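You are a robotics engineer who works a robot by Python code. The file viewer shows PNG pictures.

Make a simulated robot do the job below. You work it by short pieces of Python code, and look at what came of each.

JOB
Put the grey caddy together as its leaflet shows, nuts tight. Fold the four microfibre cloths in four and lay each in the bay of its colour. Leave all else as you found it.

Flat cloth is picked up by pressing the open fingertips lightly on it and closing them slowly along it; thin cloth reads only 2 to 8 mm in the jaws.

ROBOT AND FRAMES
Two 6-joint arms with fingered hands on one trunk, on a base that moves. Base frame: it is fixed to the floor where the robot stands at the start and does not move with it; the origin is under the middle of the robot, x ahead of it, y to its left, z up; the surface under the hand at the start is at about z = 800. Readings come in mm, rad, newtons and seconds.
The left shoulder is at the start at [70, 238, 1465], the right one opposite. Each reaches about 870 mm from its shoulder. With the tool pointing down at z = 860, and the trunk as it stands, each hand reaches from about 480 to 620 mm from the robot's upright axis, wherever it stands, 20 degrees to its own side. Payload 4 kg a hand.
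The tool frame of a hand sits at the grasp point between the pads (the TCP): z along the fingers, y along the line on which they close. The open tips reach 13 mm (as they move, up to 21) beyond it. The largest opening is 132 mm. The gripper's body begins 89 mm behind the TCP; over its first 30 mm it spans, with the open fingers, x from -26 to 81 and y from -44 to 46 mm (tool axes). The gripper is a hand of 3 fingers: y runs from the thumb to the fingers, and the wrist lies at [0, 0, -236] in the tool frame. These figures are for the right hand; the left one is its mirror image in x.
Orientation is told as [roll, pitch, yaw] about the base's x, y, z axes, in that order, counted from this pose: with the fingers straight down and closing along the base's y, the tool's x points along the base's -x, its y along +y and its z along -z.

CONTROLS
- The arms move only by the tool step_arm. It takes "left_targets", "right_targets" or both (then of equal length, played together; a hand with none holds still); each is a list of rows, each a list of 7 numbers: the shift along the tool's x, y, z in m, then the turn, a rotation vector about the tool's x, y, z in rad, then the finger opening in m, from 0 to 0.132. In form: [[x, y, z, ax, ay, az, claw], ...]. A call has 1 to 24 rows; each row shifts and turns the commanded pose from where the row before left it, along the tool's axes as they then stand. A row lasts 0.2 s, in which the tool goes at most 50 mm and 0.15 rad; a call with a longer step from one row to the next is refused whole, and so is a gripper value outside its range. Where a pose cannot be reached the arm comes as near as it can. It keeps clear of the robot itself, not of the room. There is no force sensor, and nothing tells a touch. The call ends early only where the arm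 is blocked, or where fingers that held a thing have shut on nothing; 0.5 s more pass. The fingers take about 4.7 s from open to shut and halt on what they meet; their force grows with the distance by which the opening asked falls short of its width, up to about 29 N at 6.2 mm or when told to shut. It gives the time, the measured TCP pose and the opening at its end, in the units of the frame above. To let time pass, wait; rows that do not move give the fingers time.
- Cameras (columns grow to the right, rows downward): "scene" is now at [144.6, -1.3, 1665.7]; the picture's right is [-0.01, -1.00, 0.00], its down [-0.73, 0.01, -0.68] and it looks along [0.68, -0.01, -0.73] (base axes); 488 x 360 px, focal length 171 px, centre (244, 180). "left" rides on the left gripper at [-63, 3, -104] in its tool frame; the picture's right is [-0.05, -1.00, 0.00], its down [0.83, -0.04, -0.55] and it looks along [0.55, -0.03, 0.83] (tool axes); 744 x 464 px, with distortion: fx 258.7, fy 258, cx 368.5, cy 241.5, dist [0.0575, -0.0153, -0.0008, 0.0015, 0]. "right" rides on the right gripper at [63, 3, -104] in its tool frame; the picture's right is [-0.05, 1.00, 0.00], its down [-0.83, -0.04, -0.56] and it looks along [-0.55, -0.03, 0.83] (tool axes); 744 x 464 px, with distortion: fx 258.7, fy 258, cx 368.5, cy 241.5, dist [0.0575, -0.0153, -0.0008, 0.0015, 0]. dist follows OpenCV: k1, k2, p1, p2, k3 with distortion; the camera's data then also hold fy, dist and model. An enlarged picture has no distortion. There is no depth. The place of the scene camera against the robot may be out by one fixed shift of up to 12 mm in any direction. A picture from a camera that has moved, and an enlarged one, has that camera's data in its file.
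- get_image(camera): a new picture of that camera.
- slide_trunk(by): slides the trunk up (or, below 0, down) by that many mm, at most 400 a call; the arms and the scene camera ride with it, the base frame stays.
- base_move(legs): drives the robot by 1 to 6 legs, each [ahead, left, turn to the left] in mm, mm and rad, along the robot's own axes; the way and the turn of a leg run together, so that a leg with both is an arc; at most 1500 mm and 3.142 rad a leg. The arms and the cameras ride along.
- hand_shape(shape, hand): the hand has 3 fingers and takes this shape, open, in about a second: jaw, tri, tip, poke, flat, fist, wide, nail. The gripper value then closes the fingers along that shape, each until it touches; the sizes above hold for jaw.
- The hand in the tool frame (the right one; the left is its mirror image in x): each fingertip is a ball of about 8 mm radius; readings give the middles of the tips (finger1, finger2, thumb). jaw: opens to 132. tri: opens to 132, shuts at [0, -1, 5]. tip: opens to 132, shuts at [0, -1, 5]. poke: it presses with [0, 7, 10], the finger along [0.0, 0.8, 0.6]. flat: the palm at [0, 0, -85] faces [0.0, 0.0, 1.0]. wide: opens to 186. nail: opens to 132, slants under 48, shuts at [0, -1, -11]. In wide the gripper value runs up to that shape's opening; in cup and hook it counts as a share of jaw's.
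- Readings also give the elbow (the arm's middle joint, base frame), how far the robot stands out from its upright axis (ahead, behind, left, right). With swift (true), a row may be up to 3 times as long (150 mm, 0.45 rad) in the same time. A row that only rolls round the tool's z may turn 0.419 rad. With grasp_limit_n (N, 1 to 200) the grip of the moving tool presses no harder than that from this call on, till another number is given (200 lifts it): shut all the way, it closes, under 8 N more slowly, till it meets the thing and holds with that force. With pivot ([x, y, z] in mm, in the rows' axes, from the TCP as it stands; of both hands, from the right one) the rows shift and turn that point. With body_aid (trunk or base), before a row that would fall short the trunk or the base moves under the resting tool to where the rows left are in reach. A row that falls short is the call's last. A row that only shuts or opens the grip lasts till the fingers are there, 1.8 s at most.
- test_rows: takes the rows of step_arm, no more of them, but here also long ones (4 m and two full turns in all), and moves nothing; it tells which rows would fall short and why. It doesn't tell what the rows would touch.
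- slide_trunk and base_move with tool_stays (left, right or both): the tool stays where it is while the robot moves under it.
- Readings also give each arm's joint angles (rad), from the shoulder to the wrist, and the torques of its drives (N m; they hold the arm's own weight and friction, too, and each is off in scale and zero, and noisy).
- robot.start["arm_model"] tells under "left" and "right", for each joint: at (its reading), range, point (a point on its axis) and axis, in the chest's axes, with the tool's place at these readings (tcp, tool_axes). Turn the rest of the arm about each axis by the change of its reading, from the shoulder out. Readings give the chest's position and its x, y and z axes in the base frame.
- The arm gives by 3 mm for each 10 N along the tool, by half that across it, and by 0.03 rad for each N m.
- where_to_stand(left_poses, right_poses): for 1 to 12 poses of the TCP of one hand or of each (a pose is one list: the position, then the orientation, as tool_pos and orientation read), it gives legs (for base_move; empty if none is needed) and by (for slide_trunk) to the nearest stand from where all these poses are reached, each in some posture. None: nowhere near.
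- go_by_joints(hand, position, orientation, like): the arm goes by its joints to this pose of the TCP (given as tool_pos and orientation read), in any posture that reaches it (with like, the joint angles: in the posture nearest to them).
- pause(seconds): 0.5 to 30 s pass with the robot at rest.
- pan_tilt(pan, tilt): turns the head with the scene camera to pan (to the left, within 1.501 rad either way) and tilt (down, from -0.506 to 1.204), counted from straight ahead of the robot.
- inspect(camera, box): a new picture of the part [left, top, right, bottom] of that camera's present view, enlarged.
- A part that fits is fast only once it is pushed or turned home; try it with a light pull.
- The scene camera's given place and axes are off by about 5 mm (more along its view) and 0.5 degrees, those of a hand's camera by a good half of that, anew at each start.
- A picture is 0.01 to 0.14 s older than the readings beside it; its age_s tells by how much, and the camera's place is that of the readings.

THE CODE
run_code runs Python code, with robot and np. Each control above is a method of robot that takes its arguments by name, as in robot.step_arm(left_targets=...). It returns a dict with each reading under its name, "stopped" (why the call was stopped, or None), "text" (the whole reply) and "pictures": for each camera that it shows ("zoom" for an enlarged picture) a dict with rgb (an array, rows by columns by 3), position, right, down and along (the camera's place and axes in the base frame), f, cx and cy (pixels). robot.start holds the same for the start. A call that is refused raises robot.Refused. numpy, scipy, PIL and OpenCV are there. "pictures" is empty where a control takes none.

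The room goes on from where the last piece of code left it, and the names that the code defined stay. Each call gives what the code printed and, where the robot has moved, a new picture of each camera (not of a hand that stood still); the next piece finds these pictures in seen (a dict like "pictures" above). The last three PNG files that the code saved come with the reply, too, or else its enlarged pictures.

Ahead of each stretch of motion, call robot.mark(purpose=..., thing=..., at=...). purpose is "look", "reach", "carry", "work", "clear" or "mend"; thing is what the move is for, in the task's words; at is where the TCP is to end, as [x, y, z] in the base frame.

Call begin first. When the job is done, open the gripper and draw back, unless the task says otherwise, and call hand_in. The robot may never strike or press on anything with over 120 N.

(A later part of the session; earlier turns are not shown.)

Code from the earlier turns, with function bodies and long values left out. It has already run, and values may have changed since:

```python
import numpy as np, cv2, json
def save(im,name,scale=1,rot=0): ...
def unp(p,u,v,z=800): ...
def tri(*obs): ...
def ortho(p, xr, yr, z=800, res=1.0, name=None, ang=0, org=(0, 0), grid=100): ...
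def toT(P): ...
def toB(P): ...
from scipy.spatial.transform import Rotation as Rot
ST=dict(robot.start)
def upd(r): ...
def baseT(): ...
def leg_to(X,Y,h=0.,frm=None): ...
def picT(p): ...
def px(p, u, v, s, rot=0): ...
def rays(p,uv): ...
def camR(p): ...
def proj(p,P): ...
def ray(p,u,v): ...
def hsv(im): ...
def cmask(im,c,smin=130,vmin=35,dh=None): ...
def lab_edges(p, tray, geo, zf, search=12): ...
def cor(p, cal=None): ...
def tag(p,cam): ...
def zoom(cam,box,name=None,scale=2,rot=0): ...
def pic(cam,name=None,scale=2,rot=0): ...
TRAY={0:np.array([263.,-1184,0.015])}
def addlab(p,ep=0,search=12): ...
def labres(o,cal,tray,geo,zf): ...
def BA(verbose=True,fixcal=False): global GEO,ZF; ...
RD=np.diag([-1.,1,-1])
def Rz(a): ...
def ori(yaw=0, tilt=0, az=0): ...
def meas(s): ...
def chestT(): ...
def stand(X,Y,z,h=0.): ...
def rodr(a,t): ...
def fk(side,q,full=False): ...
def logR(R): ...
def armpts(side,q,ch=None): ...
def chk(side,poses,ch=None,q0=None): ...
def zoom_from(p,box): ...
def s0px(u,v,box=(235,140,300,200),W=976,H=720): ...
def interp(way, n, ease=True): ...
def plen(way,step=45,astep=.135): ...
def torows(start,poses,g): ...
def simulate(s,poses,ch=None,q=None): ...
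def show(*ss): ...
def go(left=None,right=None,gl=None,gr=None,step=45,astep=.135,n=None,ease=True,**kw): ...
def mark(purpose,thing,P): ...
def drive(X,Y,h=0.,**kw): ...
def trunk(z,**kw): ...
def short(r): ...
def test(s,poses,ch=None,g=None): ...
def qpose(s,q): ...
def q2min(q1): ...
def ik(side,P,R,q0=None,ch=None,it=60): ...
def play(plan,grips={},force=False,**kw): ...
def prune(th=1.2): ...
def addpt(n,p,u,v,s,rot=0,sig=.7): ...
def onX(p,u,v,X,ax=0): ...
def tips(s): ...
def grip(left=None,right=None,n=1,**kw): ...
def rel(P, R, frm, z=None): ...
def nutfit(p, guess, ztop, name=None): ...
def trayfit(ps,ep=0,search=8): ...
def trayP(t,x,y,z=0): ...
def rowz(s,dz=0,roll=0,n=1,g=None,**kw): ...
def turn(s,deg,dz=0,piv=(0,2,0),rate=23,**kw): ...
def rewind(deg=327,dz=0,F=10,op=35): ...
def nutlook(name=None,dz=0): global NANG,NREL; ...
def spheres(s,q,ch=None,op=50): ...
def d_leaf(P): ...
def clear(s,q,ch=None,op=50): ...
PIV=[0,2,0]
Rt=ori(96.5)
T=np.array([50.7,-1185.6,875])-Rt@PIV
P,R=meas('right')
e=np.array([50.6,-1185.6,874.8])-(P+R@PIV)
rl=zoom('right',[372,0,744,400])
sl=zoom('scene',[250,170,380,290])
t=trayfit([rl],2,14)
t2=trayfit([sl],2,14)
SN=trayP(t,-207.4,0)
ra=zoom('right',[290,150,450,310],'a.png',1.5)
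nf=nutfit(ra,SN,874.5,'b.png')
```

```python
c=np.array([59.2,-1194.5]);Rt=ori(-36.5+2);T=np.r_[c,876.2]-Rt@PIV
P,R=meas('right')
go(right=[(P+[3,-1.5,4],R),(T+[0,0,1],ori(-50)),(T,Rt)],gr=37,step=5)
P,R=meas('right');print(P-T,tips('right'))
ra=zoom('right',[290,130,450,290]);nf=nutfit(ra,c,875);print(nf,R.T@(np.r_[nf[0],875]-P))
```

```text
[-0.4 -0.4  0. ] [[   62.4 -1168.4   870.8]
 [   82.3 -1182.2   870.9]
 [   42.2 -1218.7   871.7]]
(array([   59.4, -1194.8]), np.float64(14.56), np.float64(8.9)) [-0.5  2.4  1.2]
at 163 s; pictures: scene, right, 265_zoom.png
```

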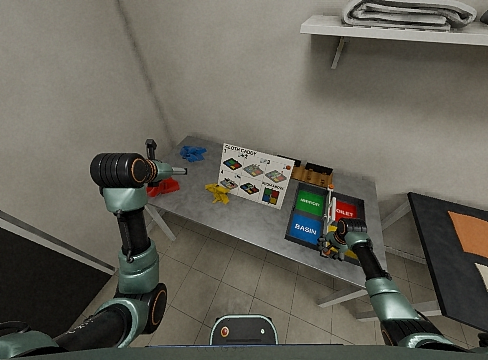

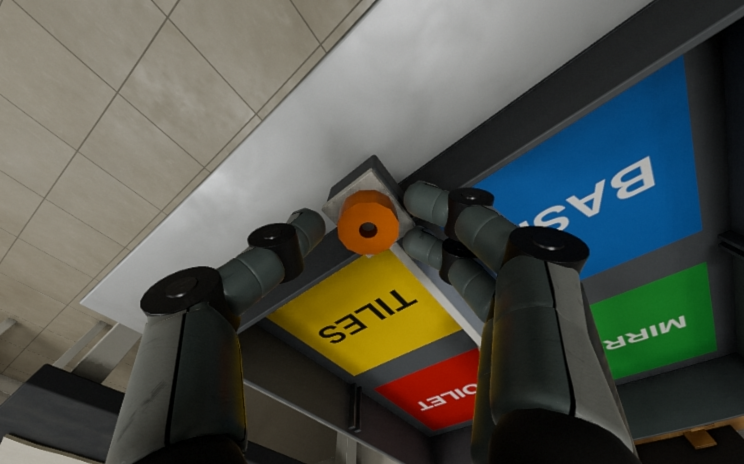

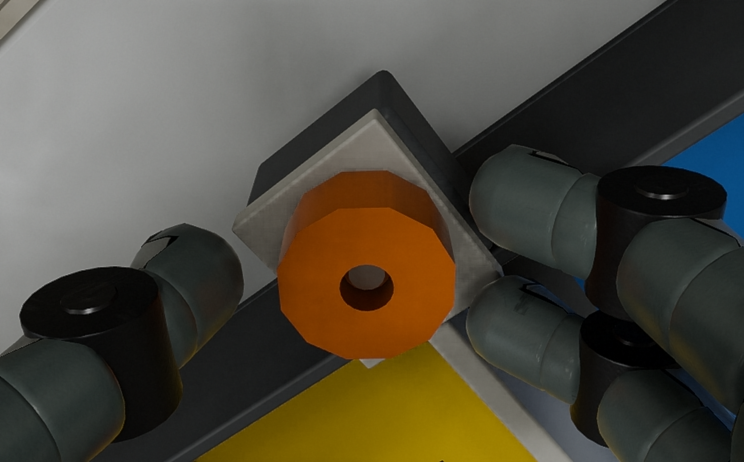

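```python
mark('work','near nut (tighten)',meas('right')[0])
PIV=[-.3,2.3,0];NUT=np.array([-.3,2.3,1.2])
rowz('right',.7,g=31);grip(right=0,grasp_limit_n=14);nutlook()
for d in(25,25,25,25,25,25):
    r0=NREL;turn('right',d,0,PIV,rate=13);nutlook('a.png');ft=ST['right_fingertips']
    if abs((NREL-r0+15)%30-15)>5 or abs(ft[0][1]-ft[1][1])>4: break
print(ST['right_fingertips'])
```

```text
z 875.0 yaw -34.8 grip 21.4 tq7 -0.03 nut [   60.  -1195.3] 14.69 angle 8.6 rel 13.4
  z 875.2 yaw -59.7 grip 21.0 tq7 0.04 nut [   59.8 -1195.4] 14.64 angle 16.2 rel 15.9
  z 875.5 yaw -84.5 grip 20.6 tq7 -0.03 nut [   59.4 -1195.3] 14.57 angle 21.2 rel 15.7
  z 875.4 yaw -109.5 grip 20.6 tq7 0.07 nut [   59.1 -1195.4] 14.55 angle 26.7 rel 16.2
  z 875.4 yaw -134.7 grip 20.6 tq7 -0.01 nut [   59.2 -1195.3] 14.5 angle 1.3 rel 16.0
  z 875.2 yaw -159.6 grip 21.0 tq7 0.07 nut [   58.9 -1195.1] 14.54 angle 6.8 rel 16.4
  z 875.0 yaw 175.5 grip 21.0 tq7 0.10 nut [   58.8 -1194.9] 14.6 angle 13.6 rel 18.1
[[12.2, 16.7, 5.5], [-12.4, 19.6, 5.0], [0.4, -17.5, 4.4]]
at 171 s; pictures: scene, right, a.png
```

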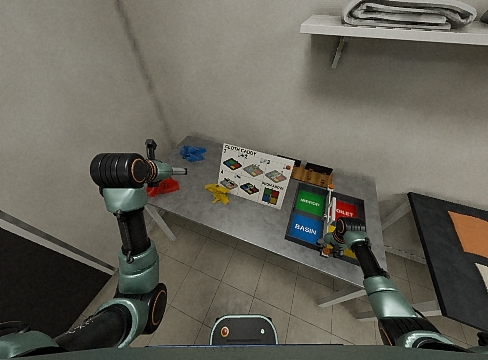

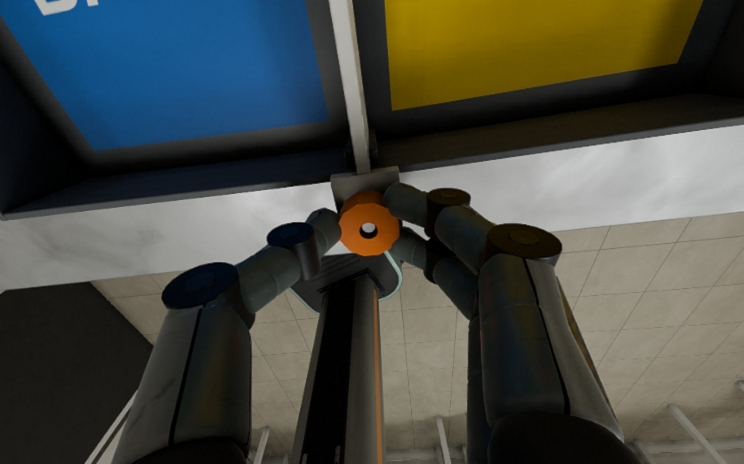

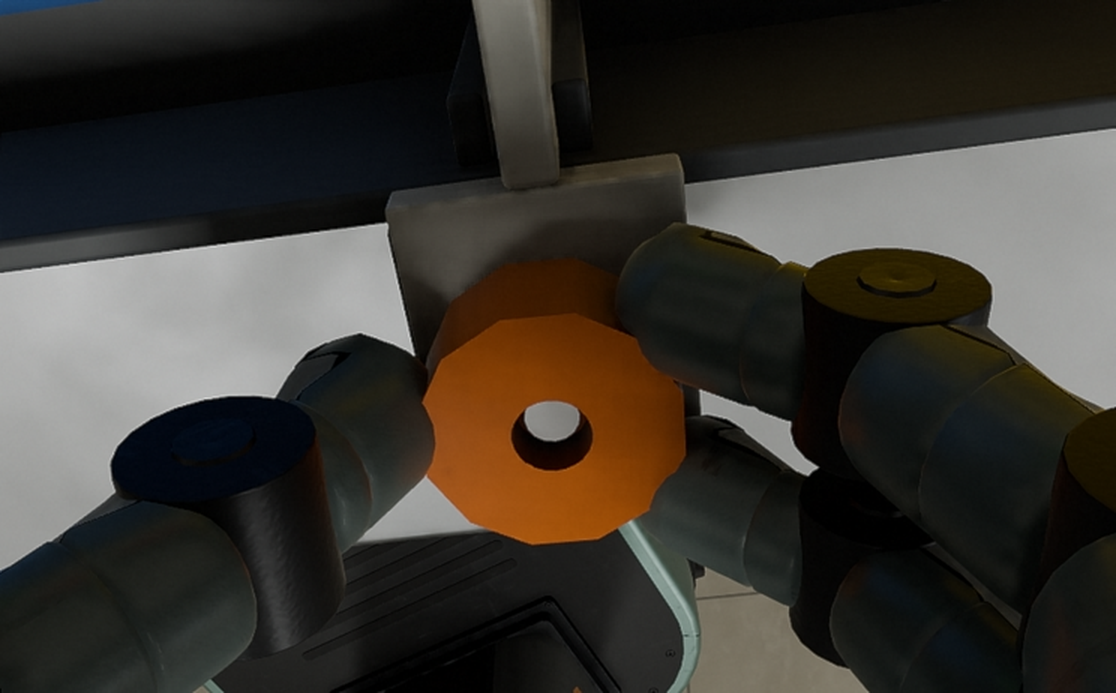

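```python
for k in range(2):
    a0=NANG
    turn('right',20,0,PIV,rate=7,grasp_limit_n=20);nutlook('a.png');adv=(a0-NANG+5)%30-5;ft=ST['right_fingertips'];print('nut advanced',round(adv,1),ft)
    if adv<8 or abs(ft[0][1]-ft[1][1])>5: break
show('right')
```

```text
z 874.8 yaw 155.6 grip 20.4 tq7 0.20 nut [   58.2 -1193.8] 14.61 angle 28.3 rel 22.7
nut advanced 15.3 [[11.2, 16.2, 5.1], [-12.4, 19.6, 5.0], [0.4, -17.5, 4.4]]
  z 874.9 yaw 135.9 grip 20.2 tq7 0.32 nut [   57.7 -1192.3] 14.61 angle 17.7 rel 1.8
nut advanced 10.6 [[12.9, 15.1, 4.9], [-12.4, 19.6, 5.0], [0.4, -17.3, 2.6]]
right [   61.4 -1193.7   874.9] rpy [ -0.1  -0.2 135.9] grip 20.2 q [0.05, 0.35, 1.35, 0.36, -1.41, 2.65]
at 173 s; pictures: scene, right, a.png
```

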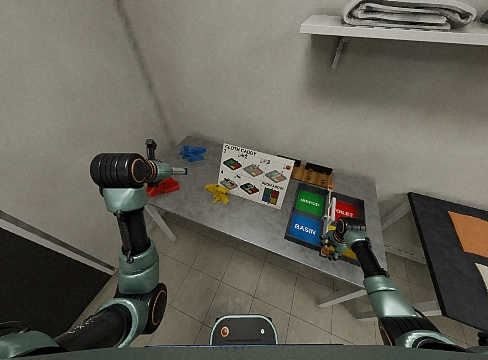

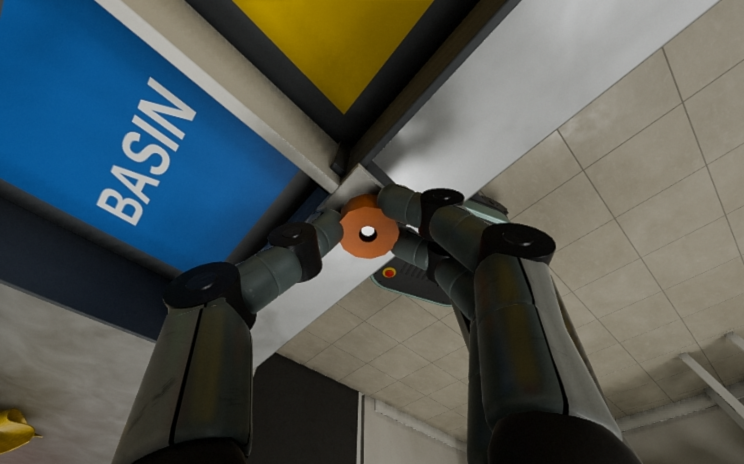

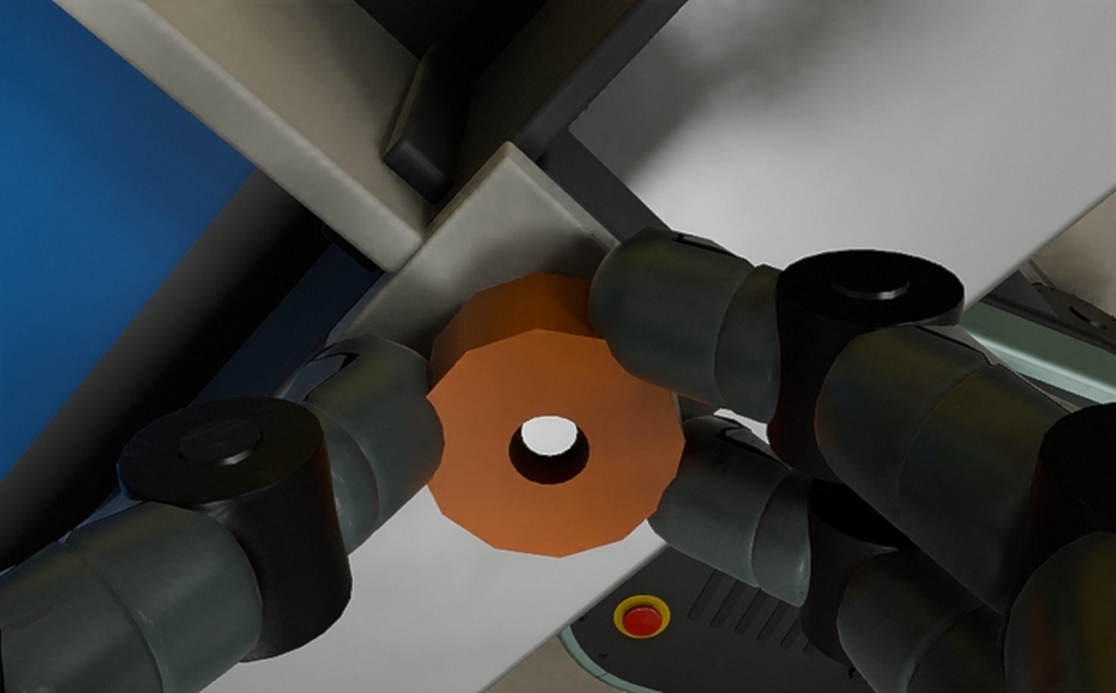

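```python
def yawof(s): return Rot.from_matrix(meas(s)[1]@RD).as_euler('xyz',degrees=True)[2]
def retighten(F,deg=20,back=30):
    grip(right=36);P,R=meas('right');ra=zoom('right',[290,130,450,290]);c,r_,a=nutfit(ra,(P+R@NUT)[:2],874.5)
    y=yawof('right')+back;y+=((a+15+5-y)+15)%30-15
    Rt=ori(y);T=np.r_[c,875.2]-Rt@[.4,2,0]
    go(right=[(T,Rt)],gr=32,astep=.145,ease=False)
    grip(right=0,grasp_limit_n=F);nutlook();a0=NANG
    turn('right',deg,0,[.4,2,0],rate=7);nutlook('a.png');adv=(a0-NANG+5)%30-5;print('advanced',round(adv,1),ST['right_fingertips']);return adv
adv=retighten(24,back=45)
```

```text
z 875.0 yaw -172.3 grip 20.4 tq7 -0.02 nut [   57.9 -1192.9] 14.56 angle 18.6 rel 10.9
  z 874.9 yaw 167.9 grip 20.4 tq7 0.24 nut [   57.6 -1192.7] 14.62 angle 5.3 rel 17.4
advanced 13.3 [[12.4, 16.7, 3.7], [-12.2, 16.1, 3.9], [0.0, -16.8, 3.8]]
at 178 s; pictures: scene, right, a.png
```

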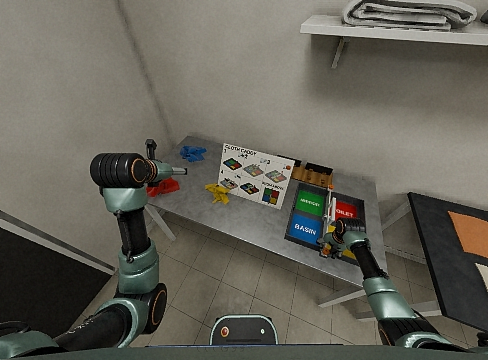

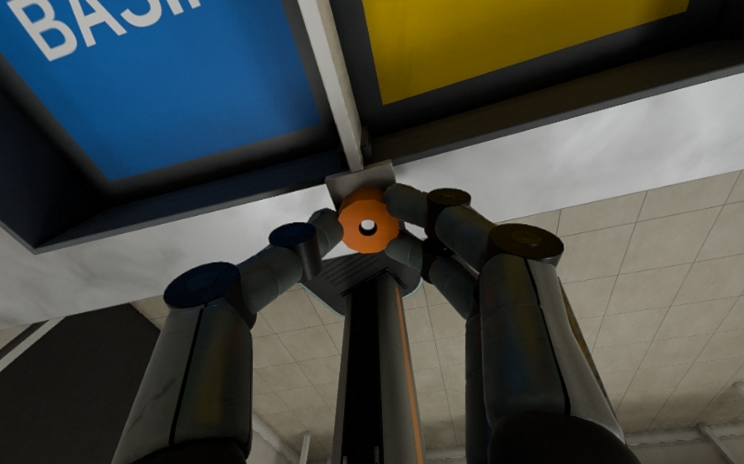

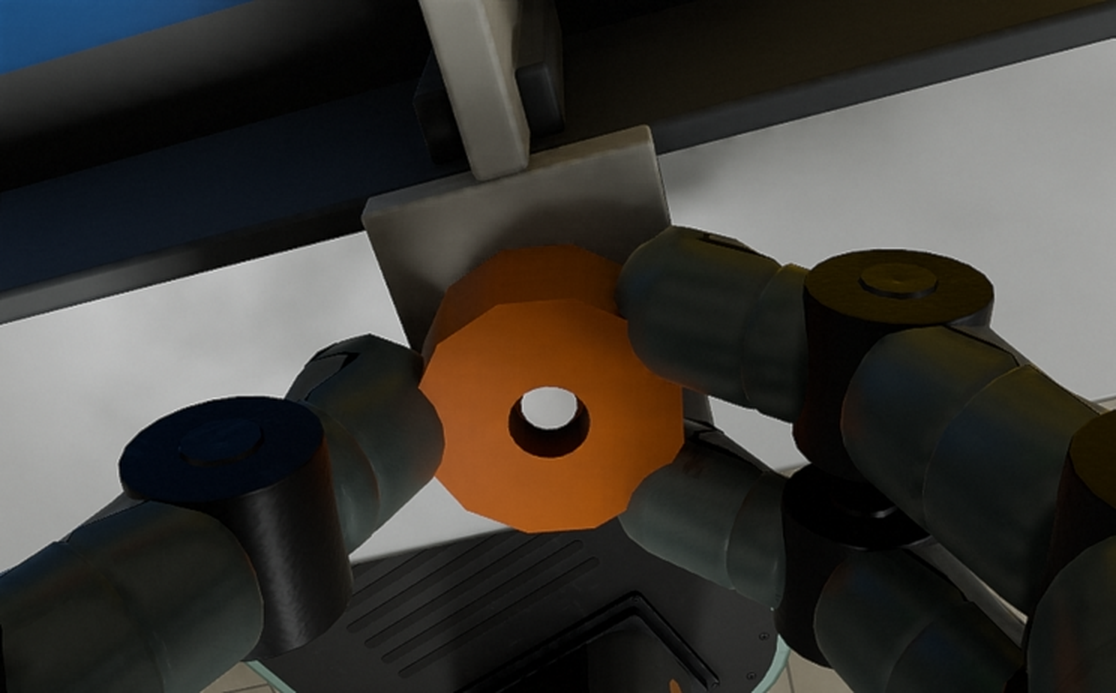

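```python
for k in range(2):
    a0=NANG
    turn('right',15,0,[.4,2,0],rate=6);nutlook('a.png');adv=(a0-NANG+5)%30-5;ft=ST['right_fingertips'];print('nut advanced',round(adv,1),ft)
    if adv<5 or abs(ft[0][1]-ft[1][1])>4: break
t=trayfit([zoom('right',[0,0,744,200])],2)
```

```text
z 874.9 yaw 153.3 grip 20.2 tq7 0.35 nut [   57.7 -1192.6] 14.61 angle 26.3 rel 23.0
nut advanced 9.0 [[11.5, 15.8, 4.0], [-11.5, 16.8, 4.7], [0.0, -16.8, 3.8]]
  z 875.0 yaw 138.4 grip 19.9 tq7 0.53 nut [   57.7 -1192.6] 14.59 angle 18.3 rel 29.9
nut advanced 8.0 [[12.0, 15.0, 3.8], [-11.5, 16.8, 4.7], [0.4, -18.1, 3.9]]
trayfit [264.7314, -1192.9532, -0.0037] n 33 med 0.11
at 180 s; pictures: scene, right, a.png
```

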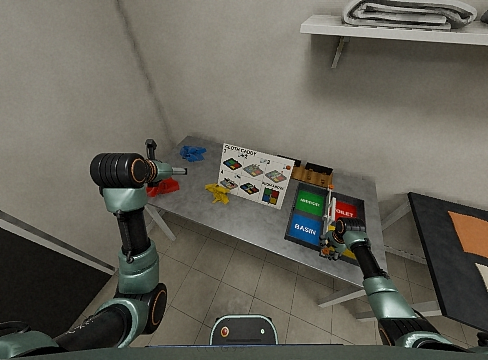

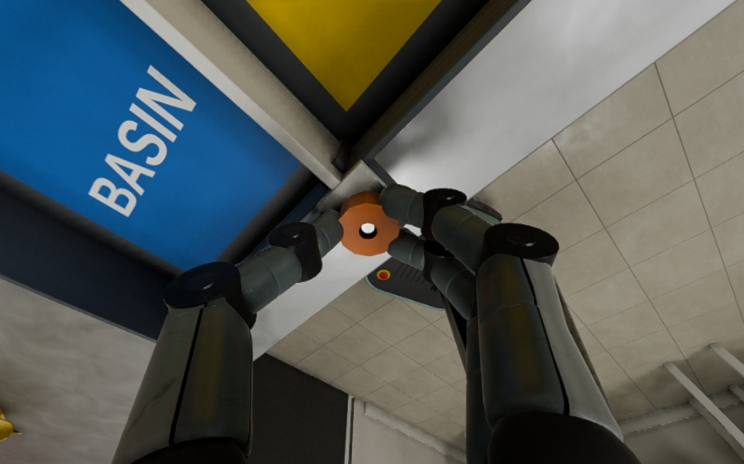

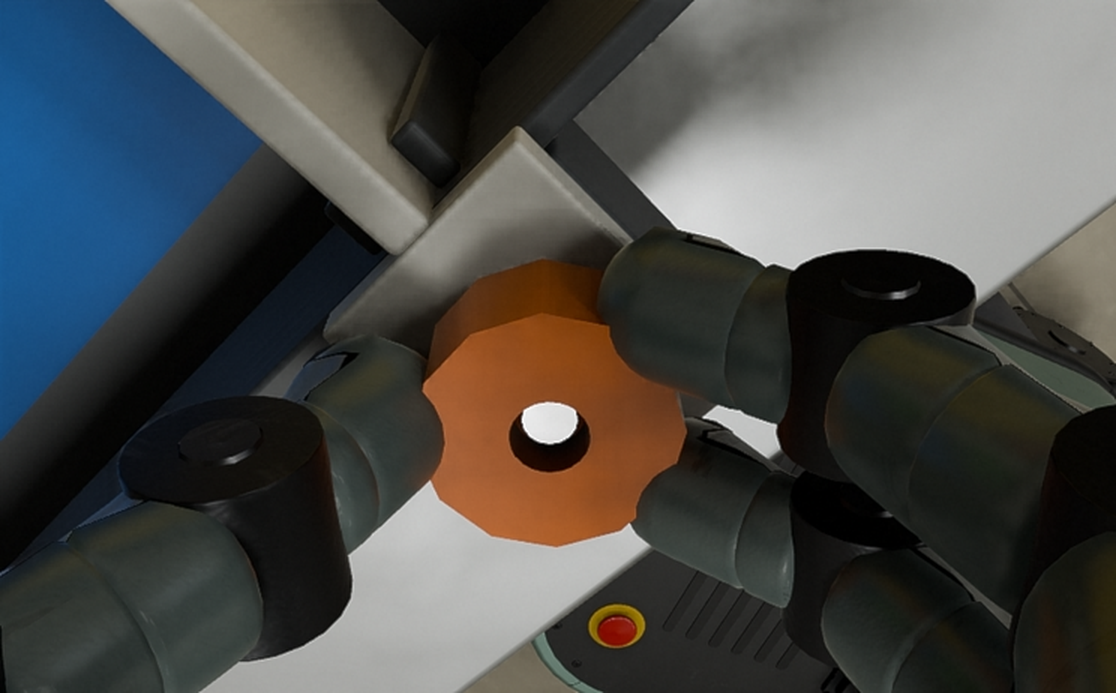

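```python
adv=retighten(29,deg=21,back=45)
if adv>3:
    a0=NANG;turn('right',12,0,[.4,2,0],rate=6);nutlook('a.png');print('nut advanced',round((a0-NANG+5)%30-5,1),ST['right_fingertips'])
t=trayfit([zoom('right',[0,0,744,200])],2)
```

```text
z 874.6 yaw -171.2 grip 21.4 tq7 0.05 nut [   57.6 -1192.8] 14.63 angle 19.6 rel 10.8
  z 874.6 yaw 168.8 grip 21.6 tq7 0.64 nut [   57.6 -1192.6] 14.66 angle 11.1 rel 22.3
advanced 8.5 [[12.2, 17.8, 4.3], [-12.1, 17.0, 4.5], [-0.4, -16.4, 3.2]]
  z 874.5 yaw 156.6 grip 21.2 tq7 0.40 nut [   57.8 -1193.3] 14.64 angle 9.9 rel 3.3
nut advanced 1.2 [[12.3, 19.0, 4.2], [-12.4, 14.0, 4.0], [0.5, -16.3, 3.7]]
trayfit [265.0504, -1196.1052, -0.0108] n 27 med 0.04
at 186 s; pictures: scene, right, a.png
```

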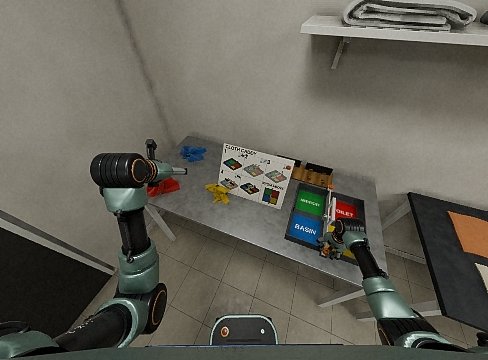

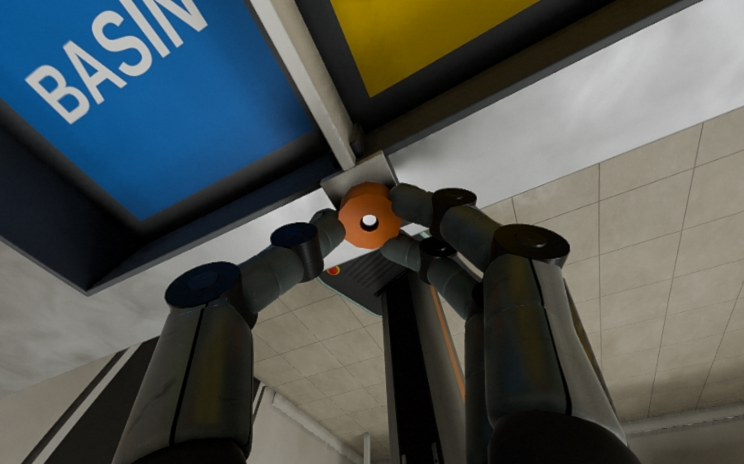

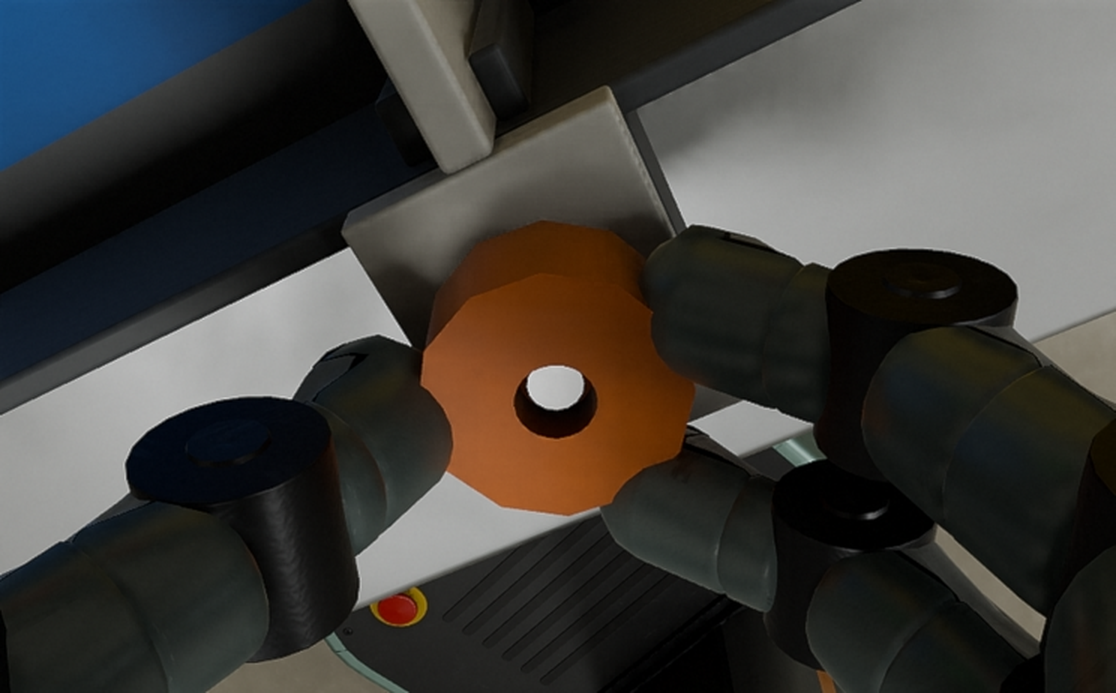

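```python
mark('clear','near nut',(60,-1195,985))
grip(right=38)
sl=zoom('scene',[250,170,380,290]);TRAY[3]=TRAY[2].copy();t=trayfit([sl,zoom('right',[0,0,744,200])],3);TRAY[3]=t
SF=trayP(t,206.6,0);print(SF)
Fs=(-50,-1005,np.radians(22))
for z in(1410,):
    ch=stand(Fs[0],Fs[1],z,Fs[2]);q=chk('right',[((SF[0],SF[1],905),ori(-60)),((SF[0],SF[1],875),ori(-60)),((636.5,-1111,920),ori(-90)),((636.5,-1111,864),ori(-90)),((636.5,-1111,940),ori(-90)),((450,-1250,940),ori(-90))],ch,[.3,.3,0,1.5,.3,-1.7,0]);print(clear('right',ik('right',(636.5,-1111,864),ori(-90),q,ch)[0],ch,25))
P,R=meas('right');T,Rt=rel((SF[0],SF[1],910),ori(-60),Fs,1410);print(T)
mark('reach','far nut',(SF[0],SF[1],910))
go(right=[(P+[0,0,35],R),((P+T)/2+[0,0,25],ori(-135)),(T,Rt)],gr=38,astep=.145)
drive(*Fs);trunk(1410);show()
ra=zoom('right',[290,110,450,270],'a.png',1.5);nf=nutfit(ra,SF,874.5);print(nf)
```

```text
trayfit [266.0981, -1192.7308, -0.0012] n 129 med 0.32
[  472.7 -1193.      0. ]
[  473. -1193.   905.] err 0.0 margin 0.29 [0.0, 0.45, 1.72, 0.46, -1.71, -0.07] elbow [  183. -1319.  1123.]
[  473. -1193.   875.] err 0.0 margin 0.37 [0.0, 0.42, 1.64, 0.42, -1.64, -0.11] elbow [  178. -1309.  1117.]
[  636. -1111.   920.] err 0.0 margin 0.43 [0.67, 0.22, 0.89, 0.17, -1.57, 0.25] elbow [  329. -1183.  1185.]
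[  636. -1111.   864.] err 0.0 margin 0.48 [0.74, 0.2, 0.59, 0.15, -1.35, 0.22] elbow [  341. -1171.  1199.]
[  636. -1111.   940.] err 0.0 margin 0.37 [0.67, 0.23, 0.96, 0.18, -1.64, 0.25] elbow [  329. -1186.  1184.]
[  450 -1250   940] err 0.1 margin 0.38 [-0.17, 0.77, 1.88, 0.76, -1.63, 0.6] elbow [  177. -1411.  1179.]
leaflet 183 (fore195) wall -6 (finger)
[   46.2 -1185.7   989.9]
base [-42.153, -1001.987, 0.39]
left [ 370.7 -573.  1190.5] rpy [  0.1 -43.9  22. ] grip 59.2 q [0.28, 0.01, 2.3, 0.01, -1.81, 1.57]
right [  474.2 -1186.7   911.6] rpy [  0.    0.1 -59.6] grip 39.5 q [-0.02, 0.48, 1.78, 0.49, -1.73, -0.05]
(array([  472.6, -1194.7]), np.float64(14.52), np.float64(25.4))
at 196 s; pictures: scene, right, left, a.png
```

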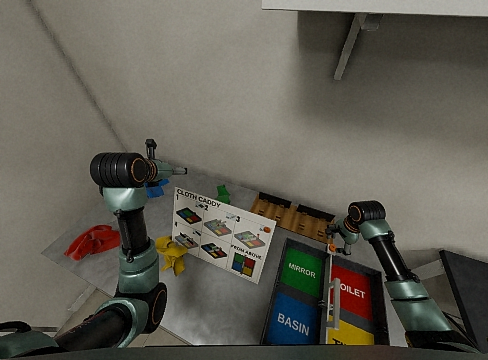

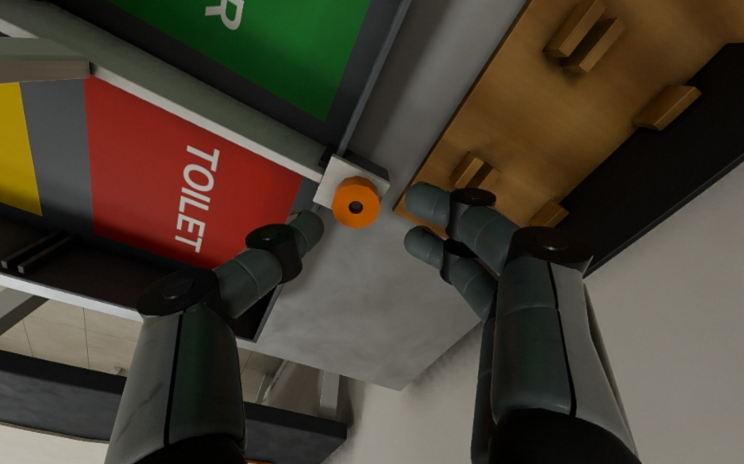

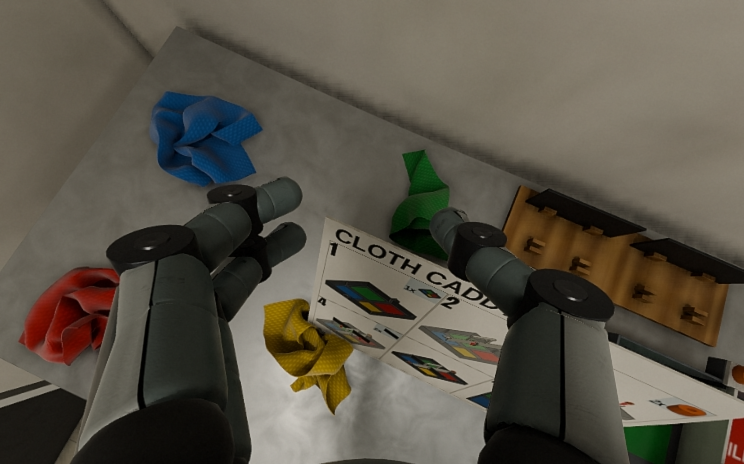

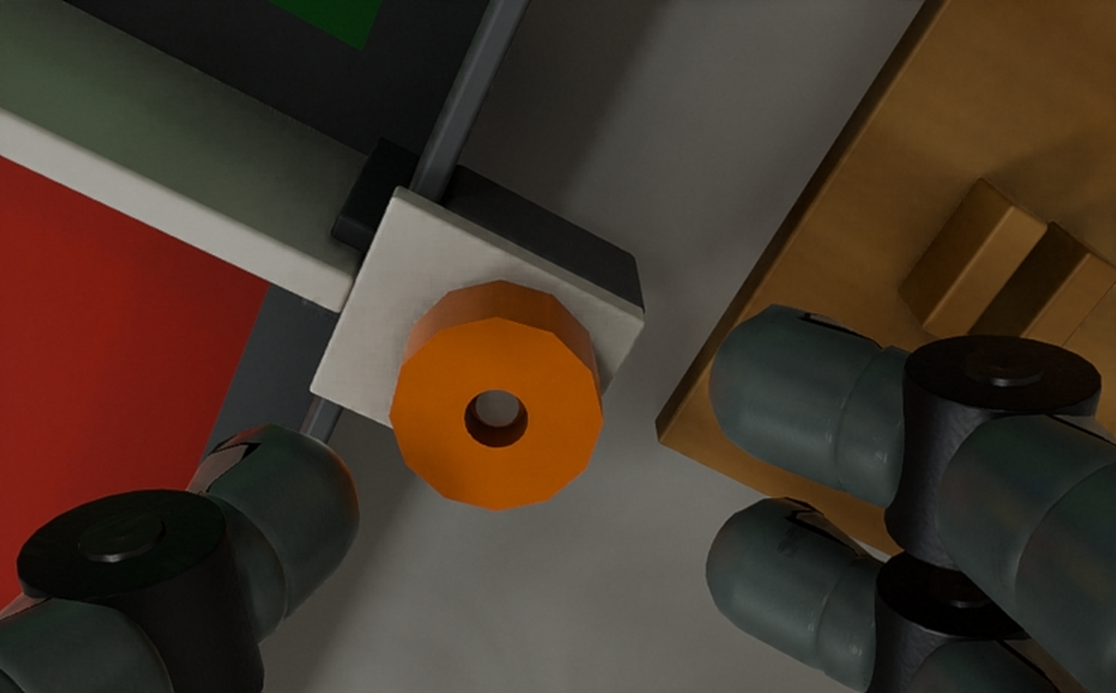

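```python
c,r_,a=nf;y=-45;y+=((a+15+5-y)+15)%30-15;Rt=ori(y);T=np.r_[c+[0,.3],875.3]-Rt@[.4,2,0]
mark('work','far nut (tighten)',T)
go(right=[(T+[0,0,12],Rt),(T,Rt)],gr=36,step=12)
P,R=meas('right');ra=zoom('right',[290,130,450,290]);c,r_,a=nutfit(ra,c,874.5);e=R.T@(np.r_[c,874.5]-P);print(e,r_,a)
if np.hypot(e[0]-.2,e[1]-2)>.9: go(right=[(np.r_[c,875.2]-R@[.3,2,0],R)],gr=32)
grip(right=0,grasp_limit_n=29);nutlook();a0=NANG
turn('right',20,0,[.4,2,0],rate=7);nutlook('a.png');adv=(a0-NANG+5)%30-5;ft=ST['right_fingertips'];print('advanced',round(adv,1),ft)
if adv>6 and abs(ft[0][1]-ft[1][1])<3:
    a0=NANG;turn('right',12,0,[.4,2,0],rate=6);nutlook('a.png');print('nut advanced',round((a0-NANG+5)%30-5,1),ST['right_fingertips'])
```

```text
[0.4 2.1 0. ] 14.53 25.7
  z 874.3 yaw -43.9 grip 23.1 tq7 0.62 nut [  473.3 -1195.1] 14.71 angle 24.9 rel 8.8
  z 874.2 yaw -64.5 grip 20.6 tq7 0.01 nut [  474.2 -1194.5] 12.36 angle 25.1 rel 29.6
advanced -0.2 [[12.2, 23.9, 5.6], [-12.2, 6.5, 0.9], [-0.5, -17.3, 3.0]]
at 201 s; pictures: scene, right, a.png
```

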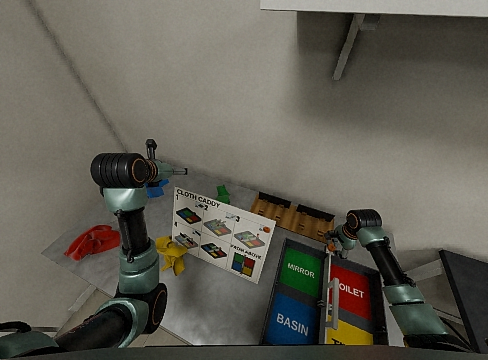

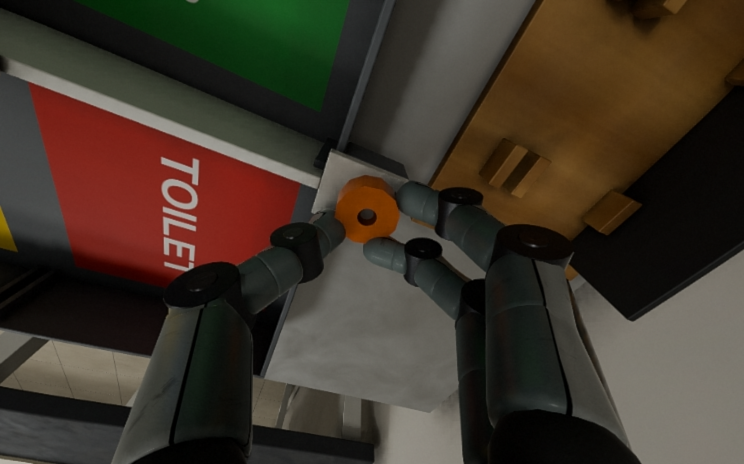

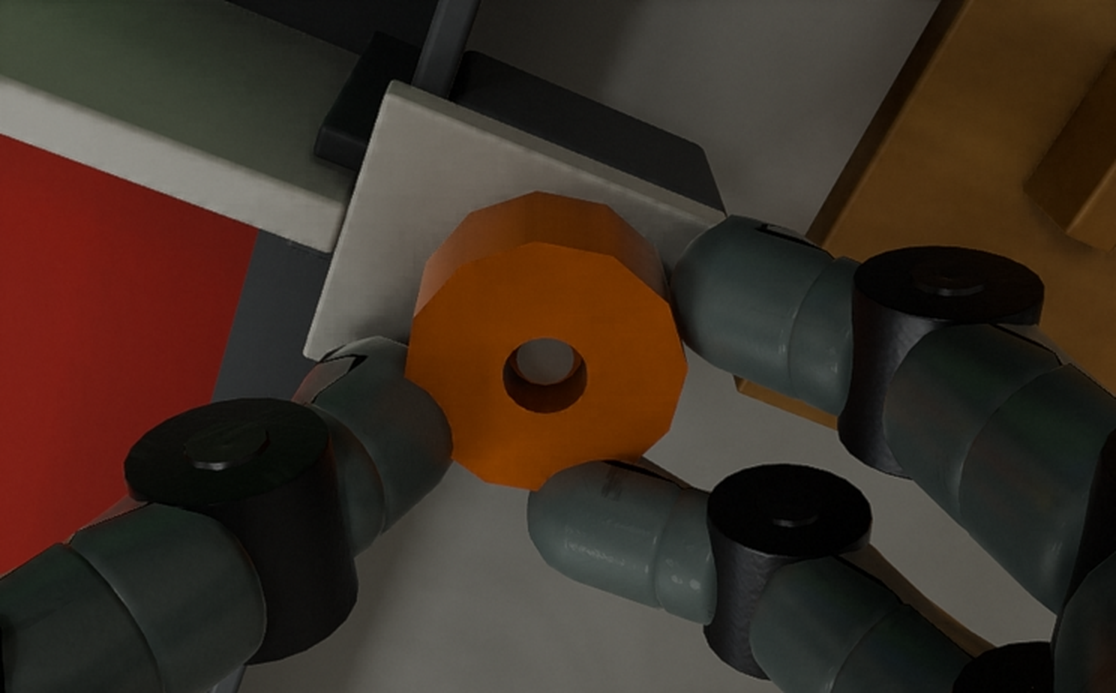

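```python
mark('clear','far nut',(475,-1195,915))
grip(right=40)
def toolpt(p,u,v,x,pose):
    P,R=pose;o,d=ray(p,u,v);o=R.T@(o-P);d=R.T@d;return o+d*(x-o[0])/d[0]
rp=pic('right');pose=meas('right')
# knuckle pixels read from earlier right-hand pictures (same camera mount)
for n,uvs in dict(g12=[(514,238),(551,245),(441,196),(212,276),(177,290)],g21=[(526,240),(562,247),(448,196),(199,281),(162,296)],g40=[(552,243),(590,252),(474,196),(178,287),(138,305)],g60=[(578,247),(622,260),(498,196),(155,297),(113,318)]).items():
    print(n,[toolpt(rp,u,v,23 if u>370 else 11,pose).round() for u,v in uvs])
s1=zoom('scene',[245,175,345,250],'a.png',2)
la=zoom('left',[480,150,744,330],'b.png',1.5)
```

```text
g12 [array([ 23.,  41., -44.]), array([ 23.,  48., -48.]), array([ 23.,  29., -16.]), array([ 11., -45., -41.]), array([ 11., -52., -46.])]
g21 [array([ 23.,  44., -46.]), array([ 23.,  50., -49.]), array([ 23.,  31., -17.]), array([ 11., -48., -43.]), array([ 11., -55., -48.])]
g40 [array([ 23.,  49., -47.]), array([ 23.,  55., -51.]), array([ 23.,  40., -18.]), array([ 11., -53., -45.]), array([ 11., -59., -51.])]
g60 [array([ 23.,  53., -49.]), array([ 23.,  59., -55.]), array([ 23.,  47., -19.]), array([ 11., -57., -49.]), array([ 11., -62., -55.])]
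at 202 s; pictures: scene, right, a.png, b.png
```

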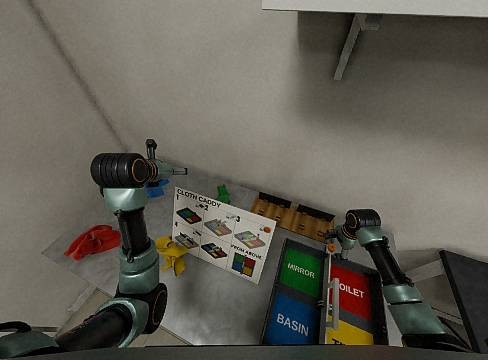

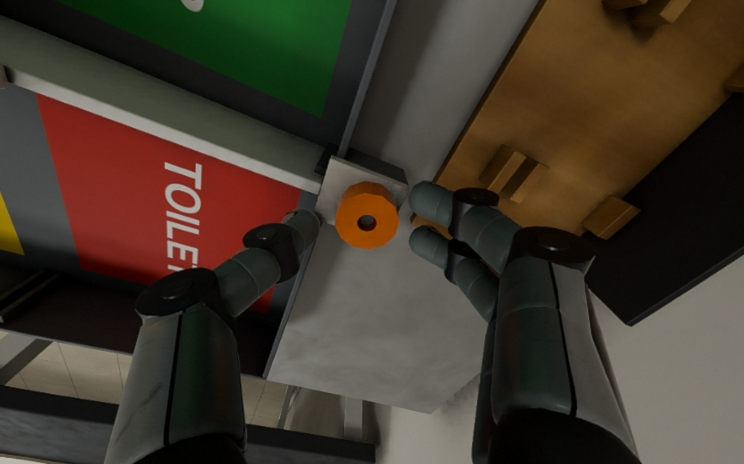

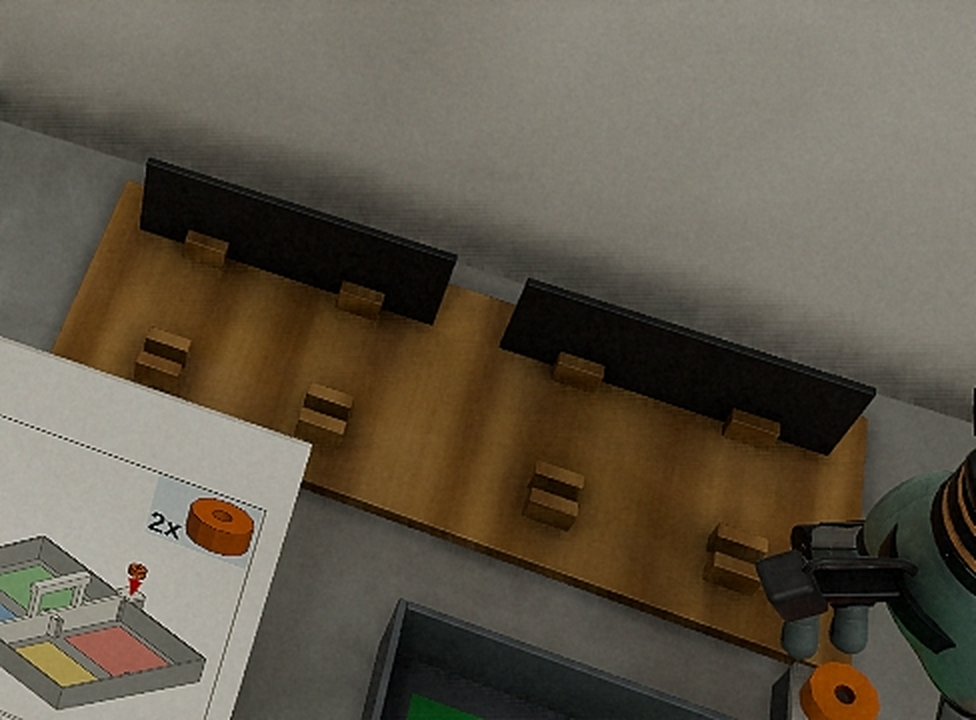

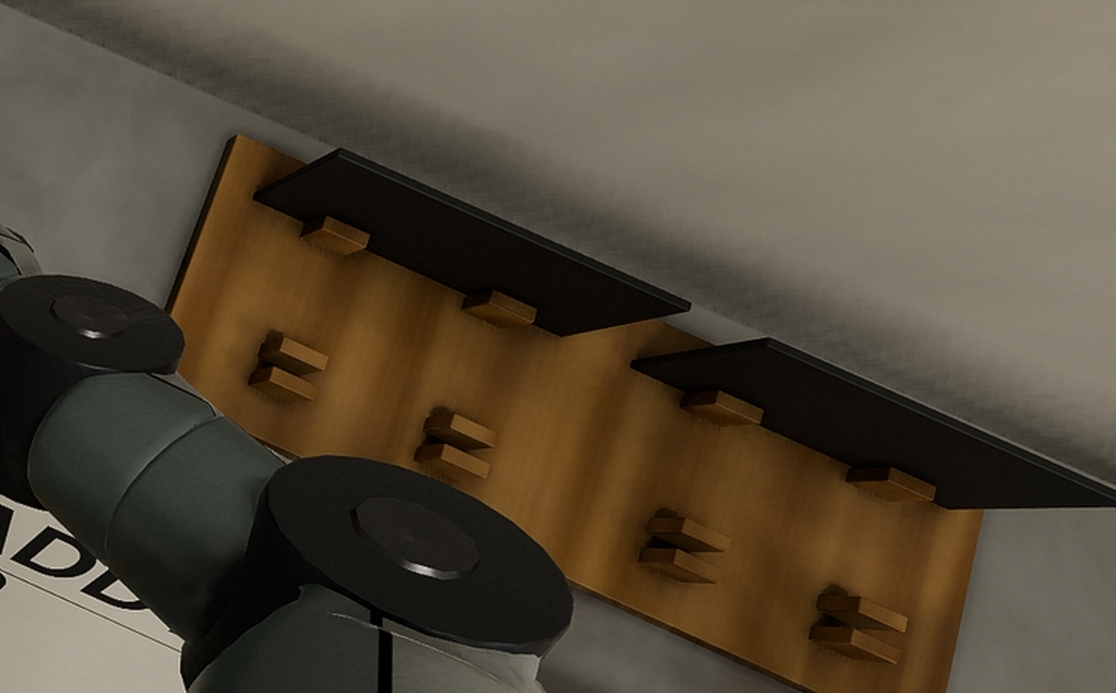

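```python
P,R=meas('right');Rg=ori(-90.3,2,0)
mark('reach','right cross divider',(636,-1111,871))
go(right=[(P+[0,0,28],R),((560,-1150,925),ori(-80,1)),((630,-1111,905),Rg)],gr=22,step=30)
show('right');print(ST['right_fingertips'])
ra=zoom('right',[250,0,520,340],'a.png',2);s1=zoom('scene',[280,185,360,245],'b.png',2)
```

```text
right [  629.8 -1110.3   905.6] rpy [  2.    0.1 -90. ] grip 21.8 q [0.55, 0.23, 1.04, 0.19, -1.57, 0.27]
[[11.2, 19.5, 5.1], [-13.1, 18.9, 5.0], [0.4, -20.2, 4.2]]
at 204 s; pictures: scene, right, a.png, b.png
```

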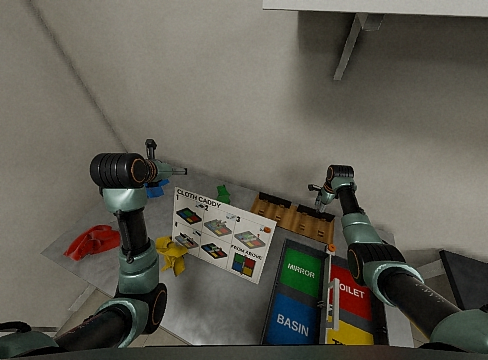

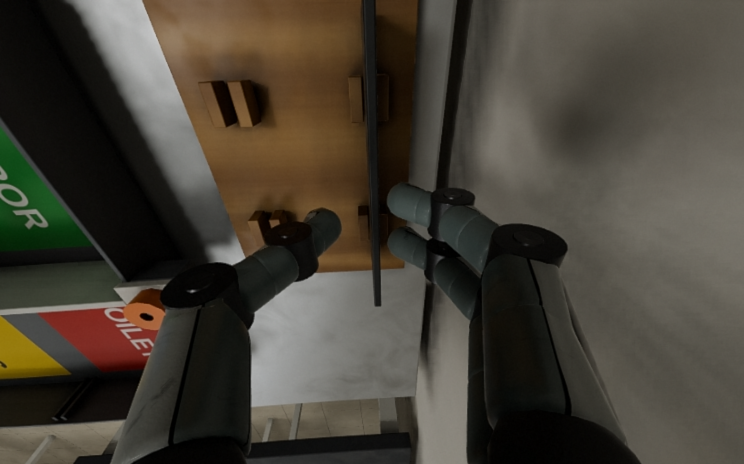

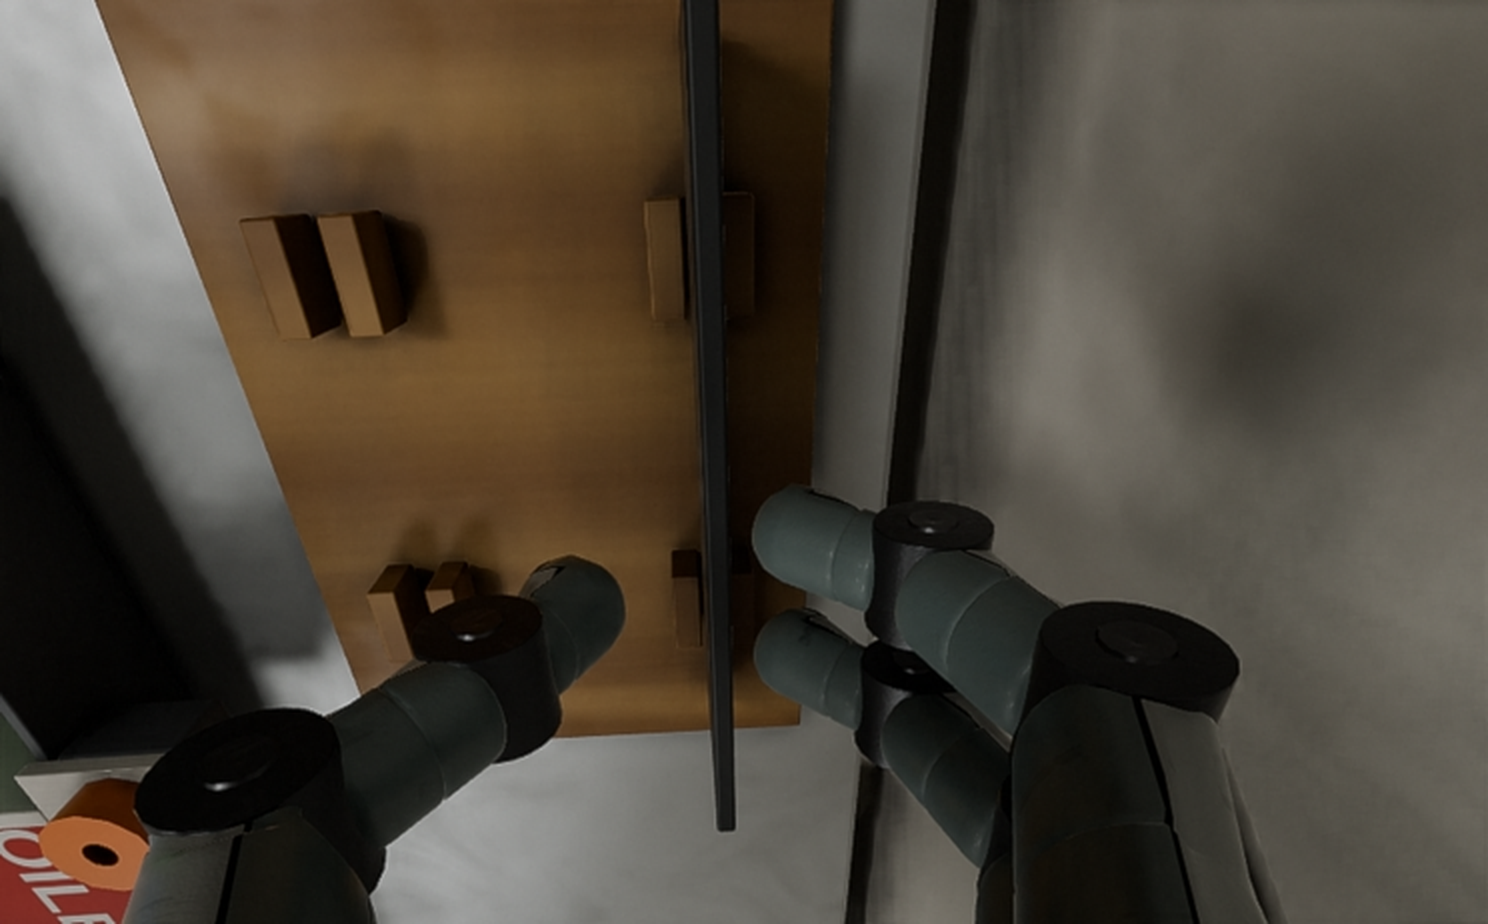

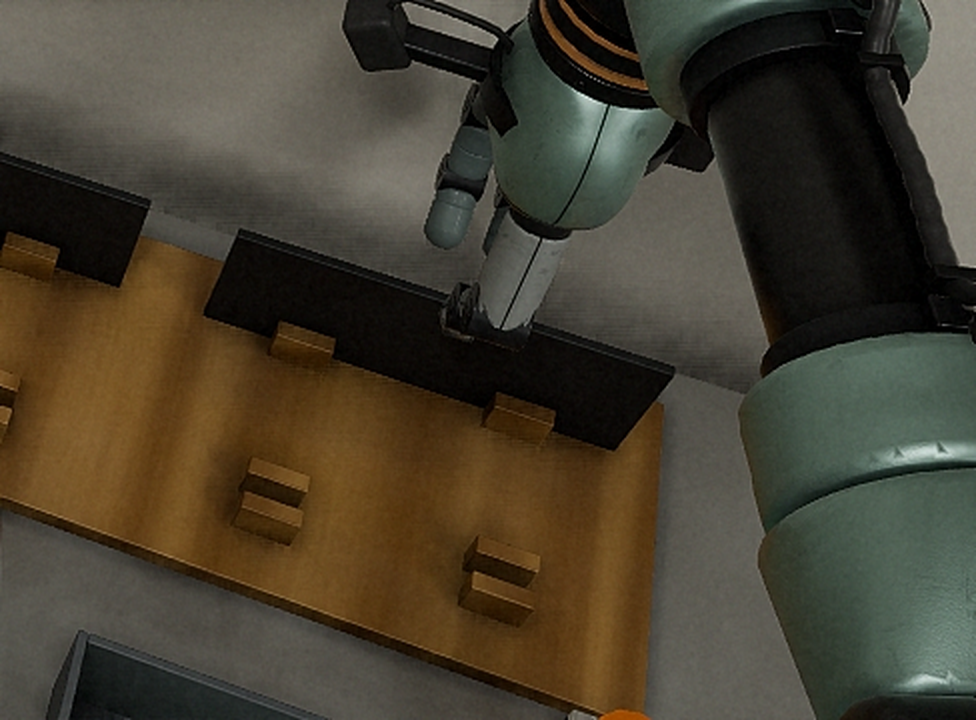

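```python
E=[unp(*px(ra,*uv,2),z=874) for uv in[(690,10),(718,10),(718,829),(735,829)]];print(E)
print('wall by gap',onX(*px(ra,948,300,2),60,2),'table edge',unp(*px(ra,910,300,2)))
print('ends',unp(*px(s1,239,232,2),z=874),unp(*px(s1,674,369,2),z=874),'bottom',onX(*px(s1,205,316,2),634.5))
a=(E[0]+E[1])/2;b=(E[2]+E[3])/2;Yc=-1111.0;Xc=np.interp(Yc,[b[1],a[1]],[b[0],a[0]]);yw=-90-np.degrees(np.arctan2(a[0]-b[0],a[1]-b[1]));print(Xc,yw)
Rg=ori(yw,2,0)
go(right=[((Xc+.3,Yc,888),Rg),((Xc+.3,Yc,869.5),Rg)],gr=18,step=12)
show('right')
grip(right=0,grasp_limit_n=12);show('right');print(ST['right_fingertips'])
ra=zoom('right',[250,0,520,400],'a.png',2)
```

```text
[array([  635.8, -1030.1,   874. ]), array([  639.7, -1030.3,   874. ]), array([  633.4, -1194.8,   874. ]), array([  637.9, -1195.3,   874. ])]
wall by gap [  956.2 -1196.9    60. ] table edge [  692.5 -1080.3   800. ]
ends [  637.  -1024.2   874. ] [  636.2 -1196.    874. ] bottom [  634.5 -1024.8   811.5]
636.7168412088799 -90.71256899248195
right [  637.3 -1111.1   869.6] rpy [  2.    0.2 -90.8] grip 16.6 q [0.61, 0.22, 0.84, 0.18, -1.43, 0.26]
right [  637.3 -1111.9   869. ] rpy [  1.9   0.1 -90.8] grip 1.7 q [0.61, 0.22, 0.84, 0.18, -1.43, 0.25]
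[[11.7, 6.5, 5.6], [-12.6, 7.2, 5.4], [-0.3, -9.3, 4.5]]
at 207 s; pictures: scene, right, a.png
```

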